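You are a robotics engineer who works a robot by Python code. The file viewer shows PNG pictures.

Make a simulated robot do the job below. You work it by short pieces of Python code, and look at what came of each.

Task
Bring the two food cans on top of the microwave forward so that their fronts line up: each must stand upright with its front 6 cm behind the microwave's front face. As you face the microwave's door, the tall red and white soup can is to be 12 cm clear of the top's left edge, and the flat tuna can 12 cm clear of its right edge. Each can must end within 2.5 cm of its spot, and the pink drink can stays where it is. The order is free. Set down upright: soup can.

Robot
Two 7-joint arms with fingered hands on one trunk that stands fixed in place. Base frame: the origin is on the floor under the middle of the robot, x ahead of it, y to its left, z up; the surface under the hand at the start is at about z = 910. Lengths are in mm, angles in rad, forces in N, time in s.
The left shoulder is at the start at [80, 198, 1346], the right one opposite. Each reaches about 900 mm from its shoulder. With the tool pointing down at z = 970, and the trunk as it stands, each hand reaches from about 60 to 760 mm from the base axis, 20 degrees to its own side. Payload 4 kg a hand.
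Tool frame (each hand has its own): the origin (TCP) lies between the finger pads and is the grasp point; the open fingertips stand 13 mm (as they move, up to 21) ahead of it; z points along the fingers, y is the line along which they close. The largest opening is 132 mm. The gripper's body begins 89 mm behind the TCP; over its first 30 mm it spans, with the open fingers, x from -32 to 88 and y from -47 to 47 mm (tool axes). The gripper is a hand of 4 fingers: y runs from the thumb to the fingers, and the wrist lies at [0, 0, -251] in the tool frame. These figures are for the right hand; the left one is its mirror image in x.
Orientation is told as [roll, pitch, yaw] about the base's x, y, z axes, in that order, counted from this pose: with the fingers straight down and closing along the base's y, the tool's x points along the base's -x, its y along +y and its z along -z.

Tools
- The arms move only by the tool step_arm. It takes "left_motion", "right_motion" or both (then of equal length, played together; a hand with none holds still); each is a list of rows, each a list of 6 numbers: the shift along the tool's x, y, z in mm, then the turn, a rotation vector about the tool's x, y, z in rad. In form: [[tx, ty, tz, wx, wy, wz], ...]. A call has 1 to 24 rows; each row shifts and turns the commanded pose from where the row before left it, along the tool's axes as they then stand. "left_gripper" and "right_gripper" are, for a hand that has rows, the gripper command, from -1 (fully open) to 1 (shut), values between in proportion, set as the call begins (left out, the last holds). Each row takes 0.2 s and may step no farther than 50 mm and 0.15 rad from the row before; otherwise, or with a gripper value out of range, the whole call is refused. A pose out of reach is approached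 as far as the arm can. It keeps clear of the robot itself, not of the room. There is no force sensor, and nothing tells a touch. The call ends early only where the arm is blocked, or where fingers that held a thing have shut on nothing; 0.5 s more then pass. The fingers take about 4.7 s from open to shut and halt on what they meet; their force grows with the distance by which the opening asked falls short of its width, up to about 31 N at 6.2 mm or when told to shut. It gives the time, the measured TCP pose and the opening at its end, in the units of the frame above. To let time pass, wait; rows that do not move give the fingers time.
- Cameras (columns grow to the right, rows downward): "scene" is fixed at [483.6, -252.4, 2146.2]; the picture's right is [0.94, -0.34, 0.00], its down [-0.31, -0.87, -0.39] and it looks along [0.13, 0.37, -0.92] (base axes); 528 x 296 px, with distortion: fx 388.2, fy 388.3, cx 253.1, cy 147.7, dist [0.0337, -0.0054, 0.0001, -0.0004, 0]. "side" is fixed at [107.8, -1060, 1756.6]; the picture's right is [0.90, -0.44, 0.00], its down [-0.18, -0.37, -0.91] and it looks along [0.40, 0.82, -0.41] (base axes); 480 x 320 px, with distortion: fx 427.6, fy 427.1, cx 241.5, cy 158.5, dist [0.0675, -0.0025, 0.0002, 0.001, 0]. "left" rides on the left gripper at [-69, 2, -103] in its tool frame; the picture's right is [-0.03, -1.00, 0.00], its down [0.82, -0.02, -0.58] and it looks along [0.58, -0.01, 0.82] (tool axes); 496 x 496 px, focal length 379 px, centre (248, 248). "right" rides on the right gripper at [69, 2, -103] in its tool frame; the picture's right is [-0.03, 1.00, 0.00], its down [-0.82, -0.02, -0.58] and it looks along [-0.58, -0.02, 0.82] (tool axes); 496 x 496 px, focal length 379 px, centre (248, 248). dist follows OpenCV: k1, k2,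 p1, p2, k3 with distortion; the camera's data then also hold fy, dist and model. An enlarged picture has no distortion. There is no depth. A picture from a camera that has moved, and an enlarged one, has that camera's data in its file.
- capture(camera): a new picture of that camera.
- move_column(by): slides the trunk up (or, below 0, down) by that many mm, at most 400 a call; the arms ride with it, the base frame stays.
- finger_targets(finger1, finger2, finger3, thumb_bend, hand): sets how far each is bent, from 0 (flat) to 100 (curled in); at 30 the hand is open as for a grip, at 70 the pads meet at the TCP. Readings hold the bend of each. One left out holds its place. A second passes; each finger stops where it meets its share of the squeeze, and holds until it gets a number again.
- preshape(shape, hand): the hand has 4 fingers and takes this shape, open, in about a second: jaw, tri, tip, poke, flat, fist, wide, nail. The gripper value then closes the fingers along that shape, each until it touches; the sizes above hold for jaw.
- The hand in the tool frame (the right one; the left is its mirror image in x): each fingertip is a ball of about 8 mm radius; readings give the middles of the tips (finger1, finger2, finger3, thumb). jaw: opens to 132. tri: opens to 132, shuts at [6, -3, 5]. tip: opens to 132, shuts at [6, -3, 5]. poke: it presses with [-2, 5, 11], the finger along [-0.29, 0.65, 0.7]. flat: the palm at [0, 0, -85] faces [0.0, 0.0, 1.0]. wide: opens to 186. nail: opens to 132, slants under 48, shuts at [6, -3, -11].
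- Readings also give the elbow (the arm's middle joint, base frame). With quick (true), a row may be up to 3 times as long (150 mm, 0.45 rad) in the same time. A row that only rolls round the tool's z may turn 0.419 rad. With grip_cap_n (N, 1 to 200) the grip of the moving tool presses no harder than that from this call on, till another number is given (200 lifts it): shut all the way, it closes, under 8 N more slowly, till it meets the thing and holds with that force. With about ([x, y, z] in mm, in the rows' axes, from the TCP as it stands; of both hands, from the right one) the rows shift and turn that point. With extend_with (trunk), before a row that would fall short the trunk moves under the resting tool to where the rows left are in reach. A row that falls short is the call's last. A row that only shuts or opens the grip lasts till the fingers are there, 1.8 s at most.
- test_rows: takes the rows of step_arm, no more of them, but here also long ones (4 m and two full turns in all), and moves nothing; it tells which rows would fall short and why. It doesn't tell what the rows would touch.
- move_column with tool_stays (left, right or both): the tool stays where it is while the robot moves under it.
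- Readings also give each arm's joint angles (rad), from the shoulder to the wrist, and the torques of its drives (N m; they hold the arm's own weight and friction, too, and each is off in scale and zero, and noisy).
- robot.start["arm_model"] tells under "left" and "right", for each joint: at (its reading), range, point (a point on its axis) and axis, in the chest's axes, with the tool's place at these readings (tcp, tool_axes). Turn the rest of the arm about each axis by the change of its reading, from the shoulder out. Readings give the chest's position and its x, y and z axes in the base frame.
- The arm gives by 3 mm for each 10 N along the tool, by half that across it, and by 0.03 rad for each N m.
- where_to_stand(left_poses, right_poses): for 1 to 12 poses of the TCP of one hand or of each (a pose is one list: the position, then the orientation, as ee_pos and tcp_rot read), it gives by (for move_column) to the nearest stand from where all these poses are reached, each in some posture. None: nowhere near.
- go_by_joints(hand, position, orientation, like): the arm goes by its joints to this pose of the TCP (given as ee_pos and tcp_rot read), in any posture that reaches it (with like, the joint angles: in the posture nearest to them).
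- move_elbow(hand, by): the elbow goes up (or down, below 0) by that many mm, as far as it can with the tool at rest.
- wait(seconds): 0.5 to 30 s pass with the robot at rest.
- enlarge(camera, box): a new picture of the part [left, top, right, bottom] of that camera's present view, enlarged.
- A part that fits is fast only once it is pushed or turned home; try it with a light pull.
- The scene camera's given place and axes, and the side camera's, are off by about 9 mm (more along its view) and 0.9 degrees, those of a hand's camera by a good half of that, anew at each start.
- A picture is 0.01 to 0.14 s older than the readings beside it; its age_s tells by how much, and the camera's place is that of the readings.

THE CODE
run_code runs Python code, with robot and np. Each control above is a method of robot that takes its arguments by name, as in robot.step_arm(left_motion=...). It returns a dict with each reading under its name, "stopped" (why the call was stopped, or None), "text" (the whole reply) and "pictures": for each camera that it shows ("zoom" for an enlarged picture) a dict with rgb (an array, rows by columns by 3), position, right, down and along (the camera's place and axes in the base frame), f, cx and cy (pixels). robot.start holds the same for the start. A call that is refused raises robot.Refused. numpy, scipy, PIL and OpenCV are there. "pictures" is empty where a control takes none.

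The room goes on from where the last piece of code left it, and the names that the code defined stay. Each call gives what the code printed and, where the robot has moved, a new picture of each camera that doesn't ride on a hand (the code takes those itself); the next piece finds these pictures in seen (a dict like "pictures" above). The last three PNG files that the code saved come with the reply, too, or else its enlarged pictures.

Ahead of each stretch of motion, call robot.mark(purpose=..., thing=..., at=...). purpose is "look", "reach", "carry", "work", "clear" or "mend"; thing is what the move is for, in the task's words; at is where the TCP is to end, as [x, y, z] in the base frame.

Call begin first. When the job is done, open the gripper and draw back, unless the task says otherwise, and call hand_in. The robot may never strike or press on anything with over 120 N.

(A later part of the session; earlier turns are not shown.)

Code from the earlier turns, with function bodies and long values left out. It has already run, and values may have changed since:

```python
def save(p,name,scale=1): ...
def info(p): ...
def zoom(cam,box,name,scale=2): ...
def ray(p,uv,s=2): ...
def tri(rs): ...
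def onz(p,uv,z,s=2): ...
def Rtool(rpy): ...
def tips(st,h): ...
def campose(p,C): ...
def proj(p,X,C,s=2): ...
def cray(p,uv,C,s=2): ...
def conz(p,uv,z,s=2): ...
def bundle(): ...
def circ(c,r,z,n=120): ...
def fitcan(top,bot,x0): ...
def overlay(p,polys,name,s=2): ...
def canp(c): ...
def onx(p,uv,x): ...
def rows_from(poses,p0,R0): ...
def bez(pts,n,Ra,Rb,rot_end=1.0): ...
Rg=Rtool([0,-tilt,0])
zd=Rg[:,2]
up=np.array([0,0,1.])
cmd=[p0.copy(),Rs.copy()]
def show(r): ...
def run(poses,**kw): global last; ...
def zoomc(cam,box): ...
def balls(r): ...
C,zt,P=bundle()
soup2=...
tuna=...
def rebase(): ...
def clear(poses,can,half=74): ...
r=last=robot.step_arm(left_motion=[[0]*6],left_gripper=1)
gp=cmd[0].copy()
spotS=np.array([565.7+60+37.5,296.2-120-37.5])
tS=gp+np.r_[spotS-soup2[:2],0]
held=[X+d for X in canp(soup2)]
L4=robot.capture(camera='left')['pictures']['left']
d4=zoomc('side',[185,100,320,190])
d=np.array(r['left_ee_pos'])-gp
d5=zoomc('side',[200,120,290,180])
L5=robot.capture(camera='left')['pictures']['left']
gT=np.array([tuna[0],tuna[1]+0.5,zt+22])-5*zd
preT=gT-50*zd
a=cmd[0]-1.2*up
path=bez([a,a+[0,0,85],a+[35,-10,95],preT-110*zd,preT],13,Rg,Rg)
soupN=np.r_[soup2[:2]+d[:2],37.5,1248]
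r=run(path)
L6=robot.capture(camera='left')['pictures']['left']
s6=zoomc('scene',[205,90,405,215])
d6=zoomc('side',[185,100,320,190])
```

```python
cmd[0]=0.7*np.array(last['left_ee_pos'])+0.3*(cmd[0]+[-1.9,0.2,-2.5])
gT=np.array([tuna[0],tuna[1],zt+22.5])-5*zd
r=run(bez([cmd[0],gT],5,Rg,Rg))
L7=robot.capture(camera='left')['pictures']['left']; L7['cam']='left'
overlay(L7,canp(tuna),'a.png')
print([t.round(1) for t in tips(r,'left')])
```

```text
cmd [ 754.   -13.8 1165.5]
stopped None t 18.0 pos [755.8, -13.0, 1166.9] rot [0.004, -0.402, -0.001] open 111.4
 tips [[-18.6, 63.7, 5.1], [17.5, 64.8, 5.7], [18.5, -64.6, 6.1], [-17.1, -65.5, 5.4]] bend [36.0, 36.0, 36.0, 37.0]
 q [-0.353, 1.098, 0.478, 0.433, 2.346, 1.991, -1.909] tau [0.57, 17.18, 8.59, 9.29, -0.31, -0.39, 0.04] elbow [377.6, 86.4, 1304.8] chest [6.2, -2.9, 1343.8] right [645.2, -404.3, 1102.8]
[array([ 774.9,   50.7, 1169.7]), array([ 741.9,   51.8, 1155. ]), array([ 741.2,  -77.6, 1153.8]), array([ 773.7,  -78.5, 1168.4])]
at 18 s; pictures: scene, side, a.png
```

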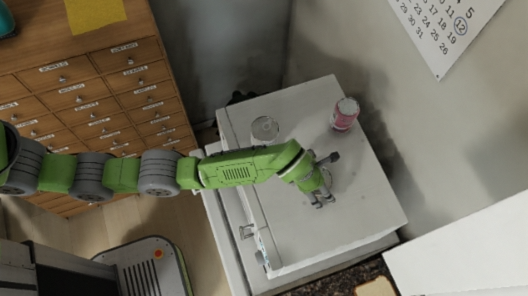

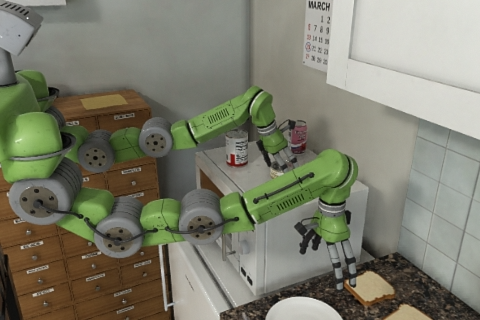

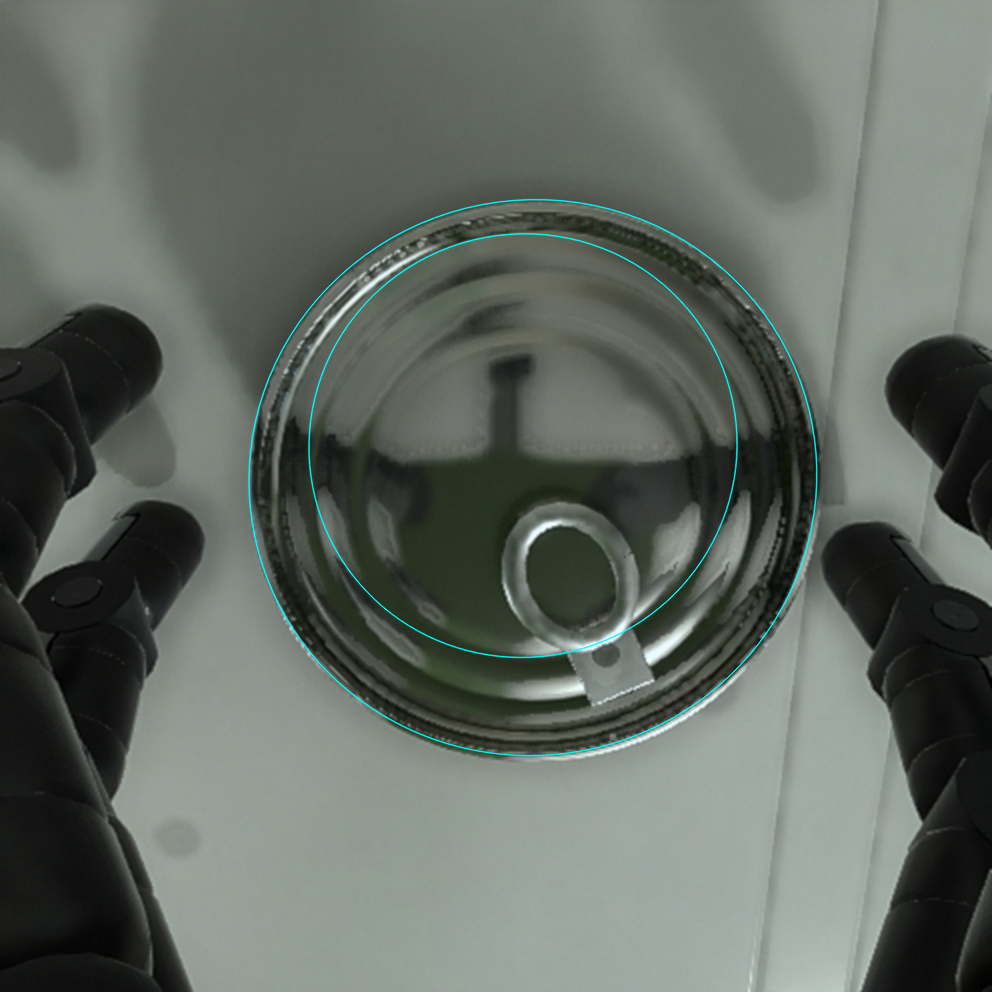

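```python
r=last=robot.step_arm(left_motion=[[0]*6],left_gripper=1); show(r)
L8=robot.capture(camera='left')['pictures']['left']; L8['cam']='left'
overlay(L8,canp(tuna),'a.png')
d8=zoomc('side',[240,135,330,195]); overlay(d8,canp(tuna),'b.png')
```

```text
stopped None t 20.6 pos [756.2, -13.1, 1167.1] rot [0.004, -0.399, -0.001] open 70.1
 tips [[-17.8, 41.0, 6.0], [17.1, 42.5, 5.3], [18.3, -46.3, 5.0], [-18.0, -44.0, 5.1]] bend [50.0, 49.0, 47.0, 48.0]
 q [-0.353, 1.103, 0.473, 0.431, 2.347, 1.99, -1.909] tau [0.73, 17.3, 7.5, 9.27, -0.35, -0.37, 0.02] elbow [379.0, 87.6, 1307.8] chest [6.1, -3.0, 1343.8] right [645.1, -404.4, 1102.9]
at 21 s; pictures: scene, side, a.png, b.png
```

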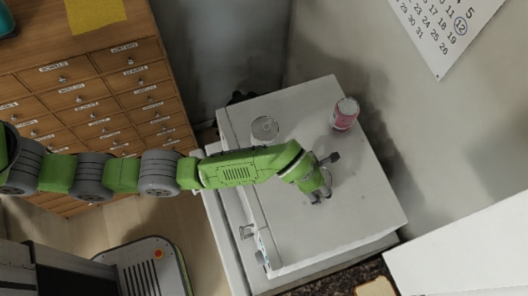

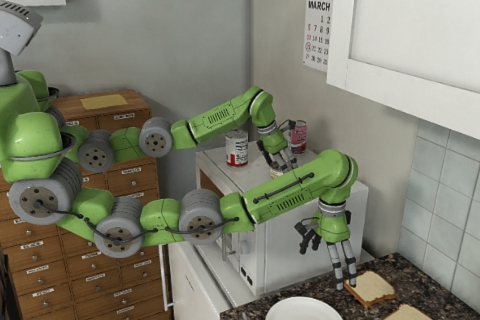

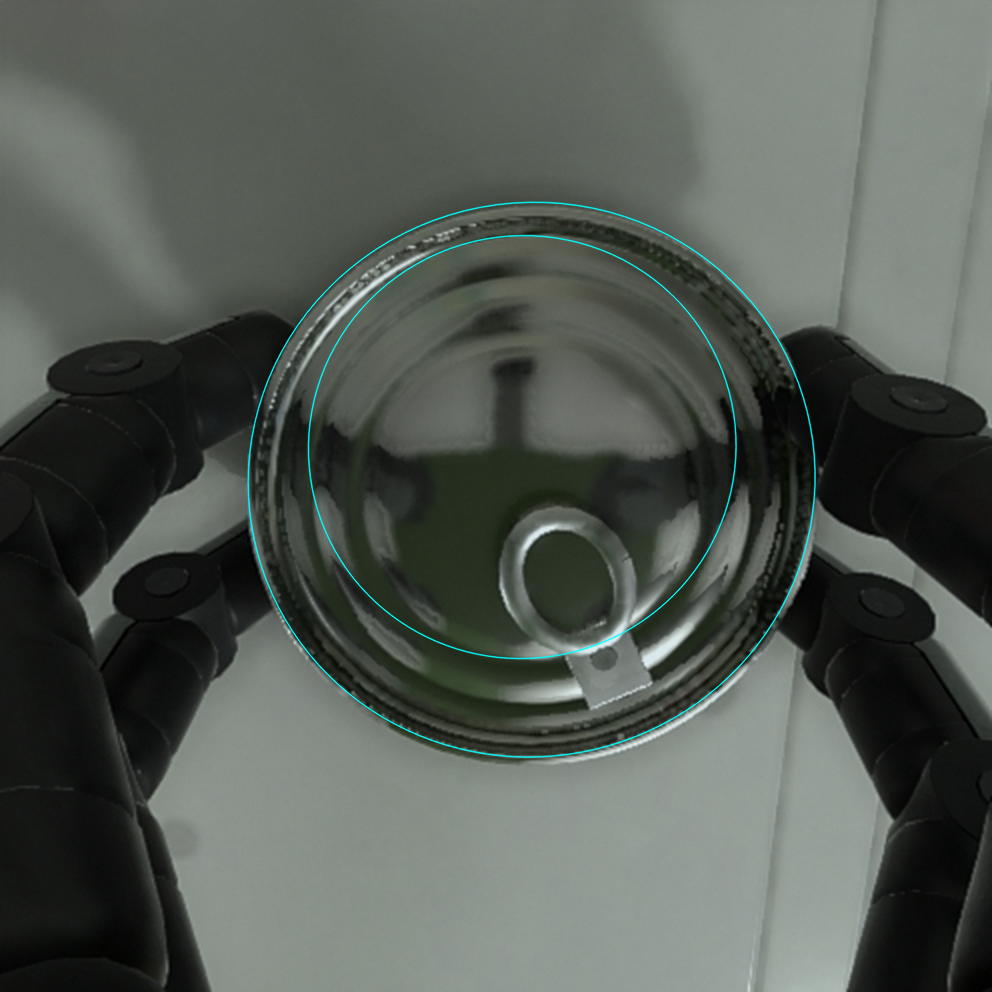

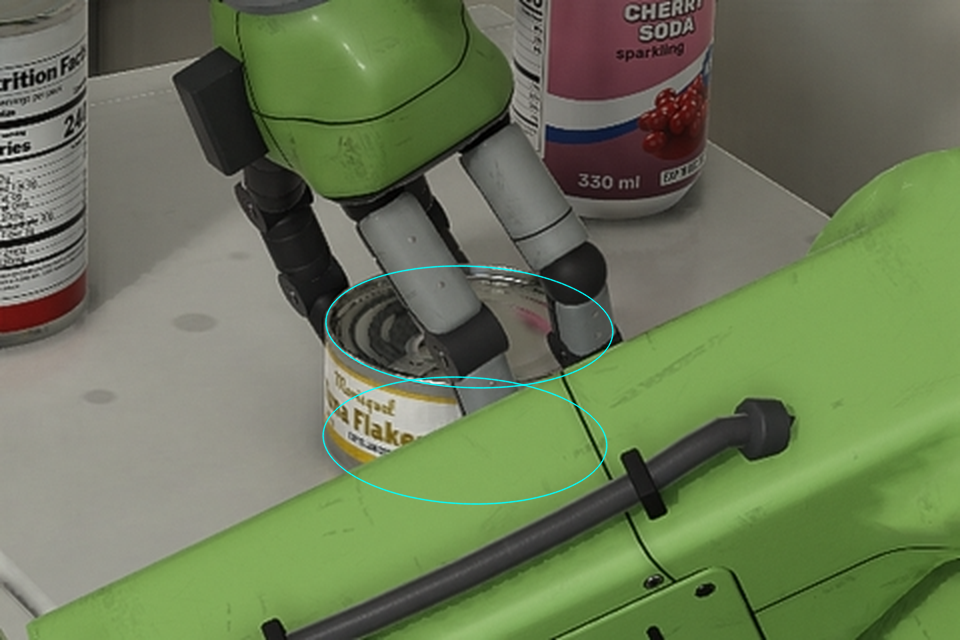

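```python
rebase(); gp=cmd[0].copy()
spotT=np.array([565.7+60+42.5,-191.3+120+42.5])
tT=gp+np.r_[spotT-tuna[:2]+[0.5,0],0]
robot.mark(purpose='carry',thing='tuna can',at=tT.round(1).tolist())
path=bez([gp,gp+38*up,tT+40*up,tT+2*up],10,Rg,Rg)+[(tT-0.7*up,Rg)]
r=run(path)
d=np.array(r['left_ee_pos'])-gp
tunaN=np.r_[tuna[:2]+d[:2],tuna[2:]]
L9=robot.capture(camera='left')['pictures']['left']; L9['cam']='left'
overlay(L9,canp(tunaN)+[np.linspace(P['FL'],P['FR'],20)],'a.png')
d9=zoomc('side',[215,135,305,195]); overlay(d9,canp(tunaN),'b.png')
```

```text
cmd [ 669.   -28.1 1166.4]
stopped None t 23.1 pos [667.8, -30.1, 1166.7] rot [0.005, -0.403, -0.003] open 70.1
 tips [[-17.8, 41.0, 6.0], [17.1, 42.5, 5.3], [18.3, -46.3, 5.0], [-18.0, -44.0, 5.1]] bend [50.0, 49.0, 47.0, 48.0]
 q [-0.436, 0.628, 0.979, 0.592, 2.124, 2.3, -2.053] tau [1.26, 13.94, 7.44, 7.38, -0.24, -0.31, 0.05] elbow [319.4, 87.0, 1248.3] chest [5.7, -3.0, 1343.8] right [645.0, -404.4, 1102.9]
at 23 s; pictures: scene, side, a.png, b.png
```

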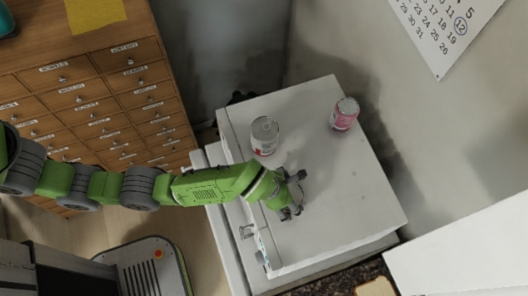

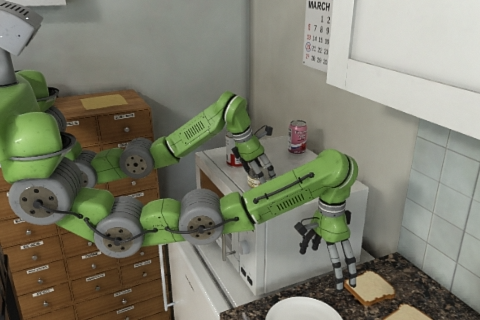

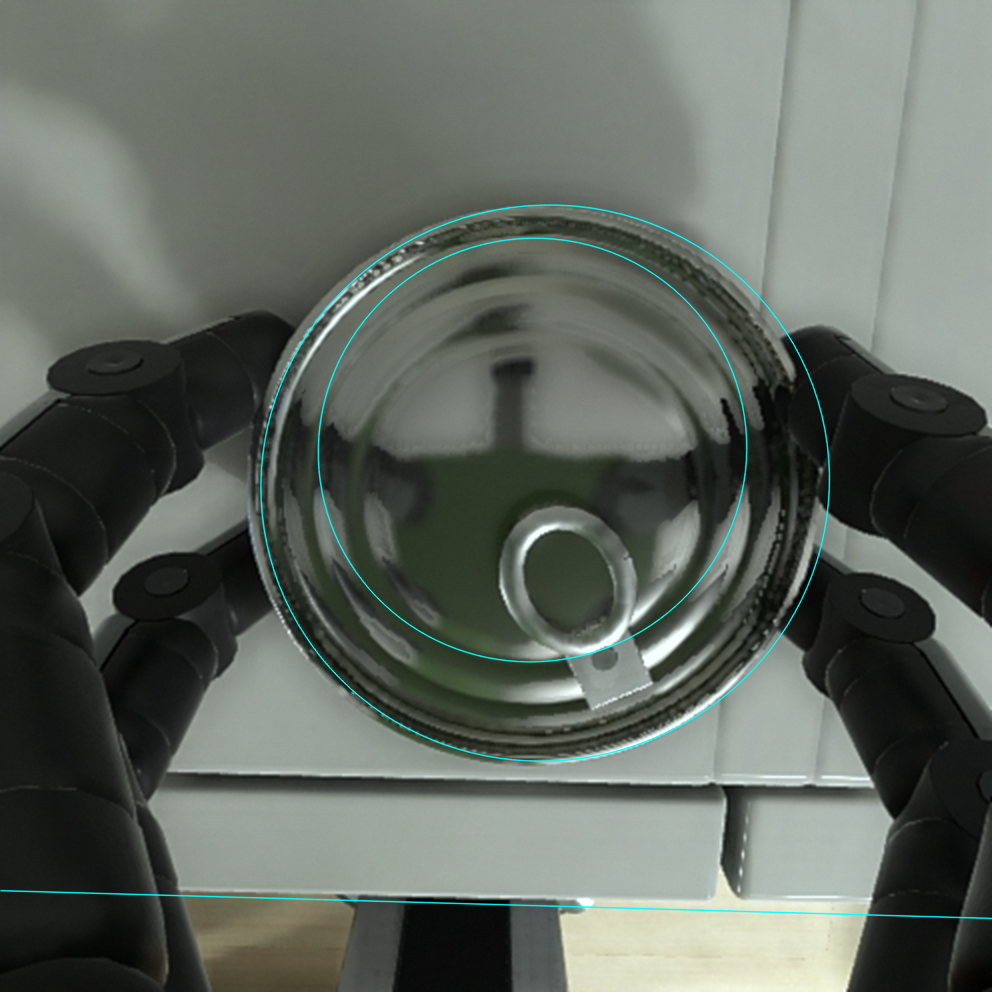

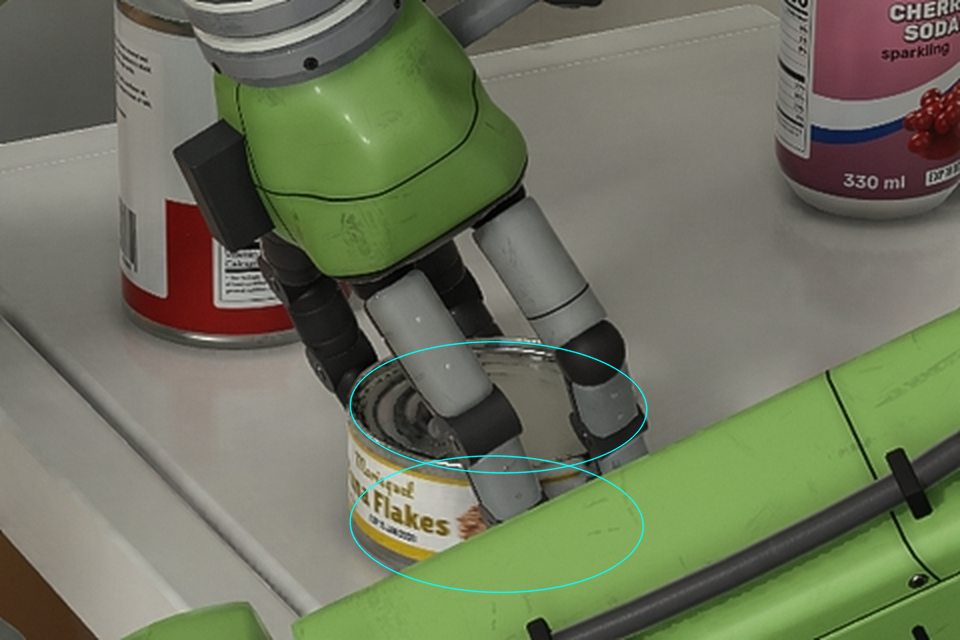

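```python
rebase(); a=cmd[0].copy()
end=a+np.array([-85,0,140.])
path=bez([a,a-80*zd,end],8,Rg,Rg)
print(robot.test_rows(left_motion=rows_from(path,*cmd))['text'])
robot.mark(purpose='clear',thing='tuna can',at=end.round(1).tolist())
r=last=robot.step_arm(left_motion=[[0]*6],left_gripper=-1); show(r)
assert r['left_opening']>100
r=run(path)
sF=zoomc('scene',[190,95,400,285]); overlay(sF,canp(np.r_[spotS,37.5,1248])+canp(np.r_[spotT,42.5,1176.3])+[np.array([P[k] for k in('FL','BL','BR','FR','FL')])],'a.png')
dF=zoomc('side',[185,110,320,200]); overlay(dF,canp(np.r_[spotS,37.5,1248])+canp(np.r_[spotT,42.5,1176.3]),'b.png')
LF=robot.capture(camera='left')['pictures']['left']; LF['cam']='left'
overlay(LF,canp(np.r_[spotS,37.5,1248])+canp(np.r_[spotT,42.5,1176.3])+[np.linspace(P['FL'],P['FR'],20),np.linspace(P['BR'],P['FR'],20)],'c.png')
```

```text
every row is in reach
left fingertips at the last pose, as now bent (base frame): [[600.0, 11.0, 1308.0], [567.0, 13.0, 1294.0], [567.0, -76.0, 1294.0], [601.0, -74.0, 1308.0]]
stopped None t 24.9 pos [665.7, -29.6, 1164.9] rot [0.003, -0.401, -0.001] open 132.2
 tips [[-17.6, 73.9, 5.3], [18.1, 73.9, 5.3], [18.7, -73.6, 6.5], [-18.8, -73.5, 5.7]] bend [29.0, 30.0, 30.0, 30.0]
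 q [-0.436, 0.627, 0.977, 0.592, 2.126, 2.299, -2.053] tau [0.89, 14.21, 7.38, 8.35, -0.34, -0.27, 0.1] elbow [319.4, 87.0, 1248.3] chest [5.7, -2.9, 1343.8] right [645.0, -404.2, 1102.9]
cmd [ 582.8  -30.1 1306.7]
stopped None t 27.0 pos [582.0, -29.9, 1307.3] rot [0.003, -0.403, -0.003] open 132.2
 tips [[-17.6, 73.9, 5.3], [18.1, 73.9, 5.3], [18.7, -73.6, 6.5], [-18.8, -73.5, 5.7]] bend [29.0, 30.0, 30.0, 30.0]
 q [-0.517, 0.691, 1.501, 0.195, 1.752, 2.723, -2.358] tau [0.73, 12.6, 5.51, 7.31, -0.38, -0.26, 0.08] elbow [275.9, 89.4, 1340.5] chest [4.6, -1.9, 1343.5] right [644.9, -404.2, 1103.1]
at 27 s; pictures: scene, side, a.png, b.png, c.png
```

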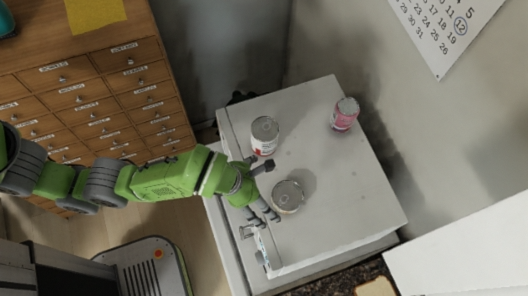

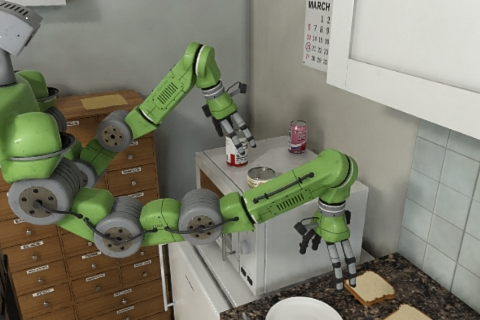

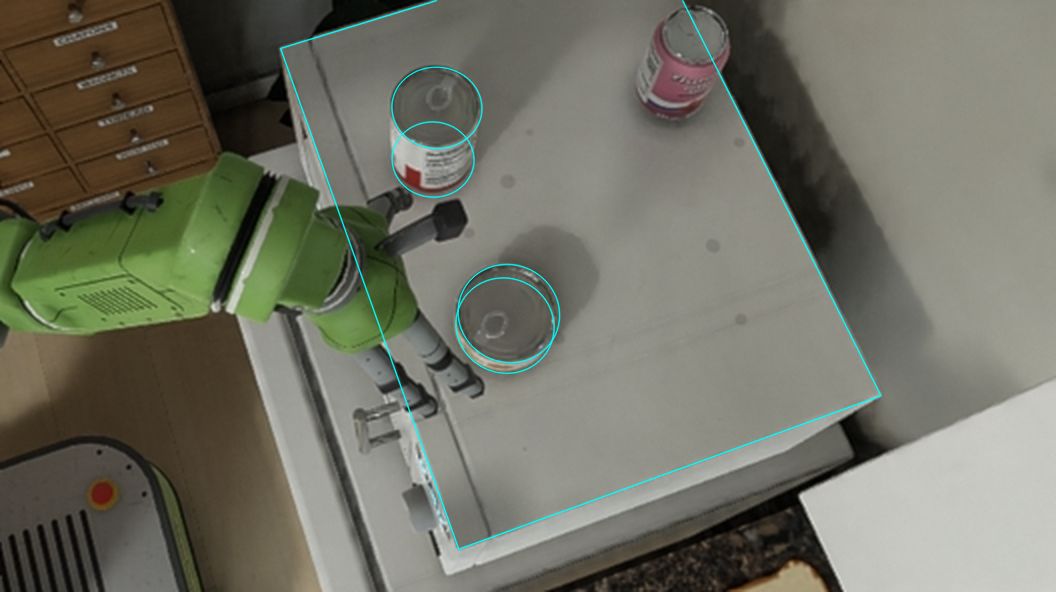

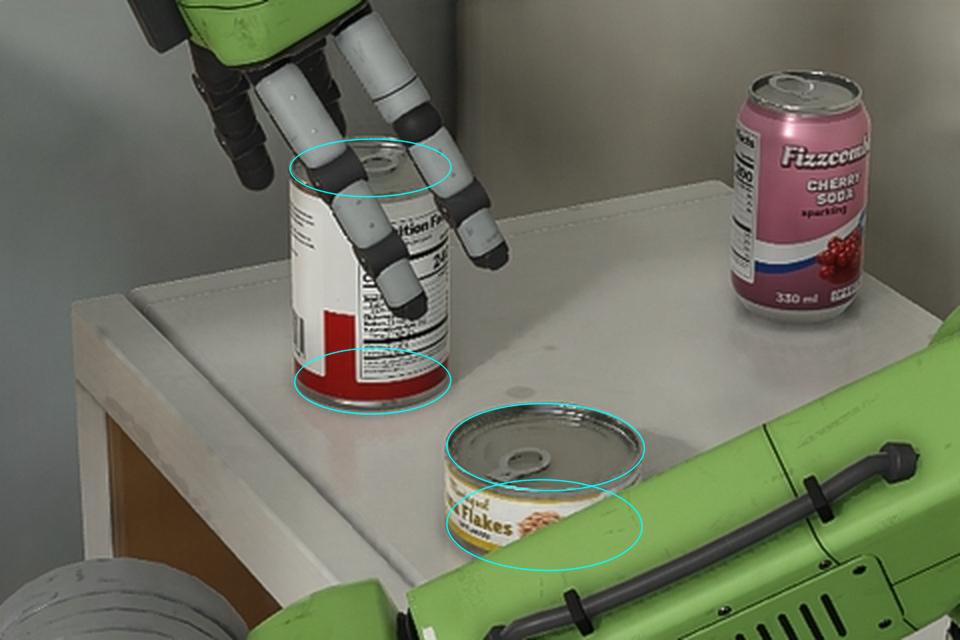

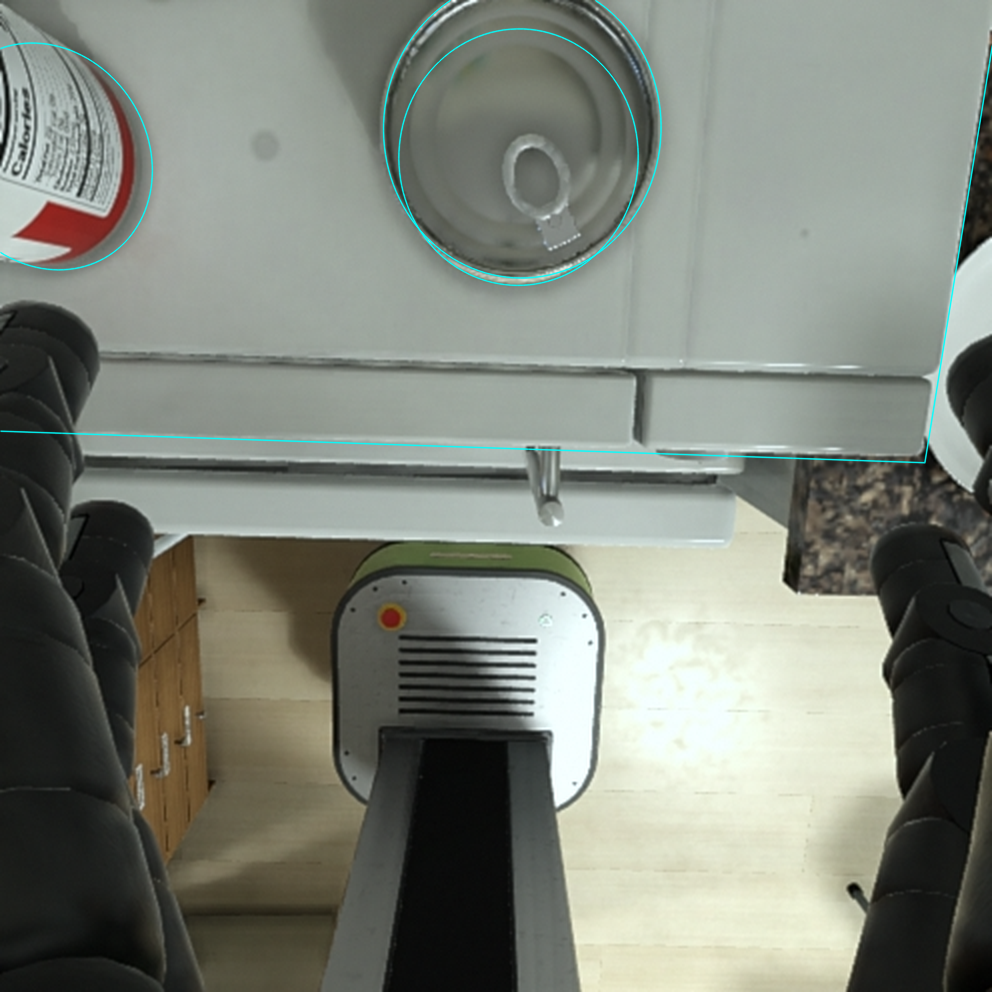

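Request:
hand_in()

```text
Handed in.
```

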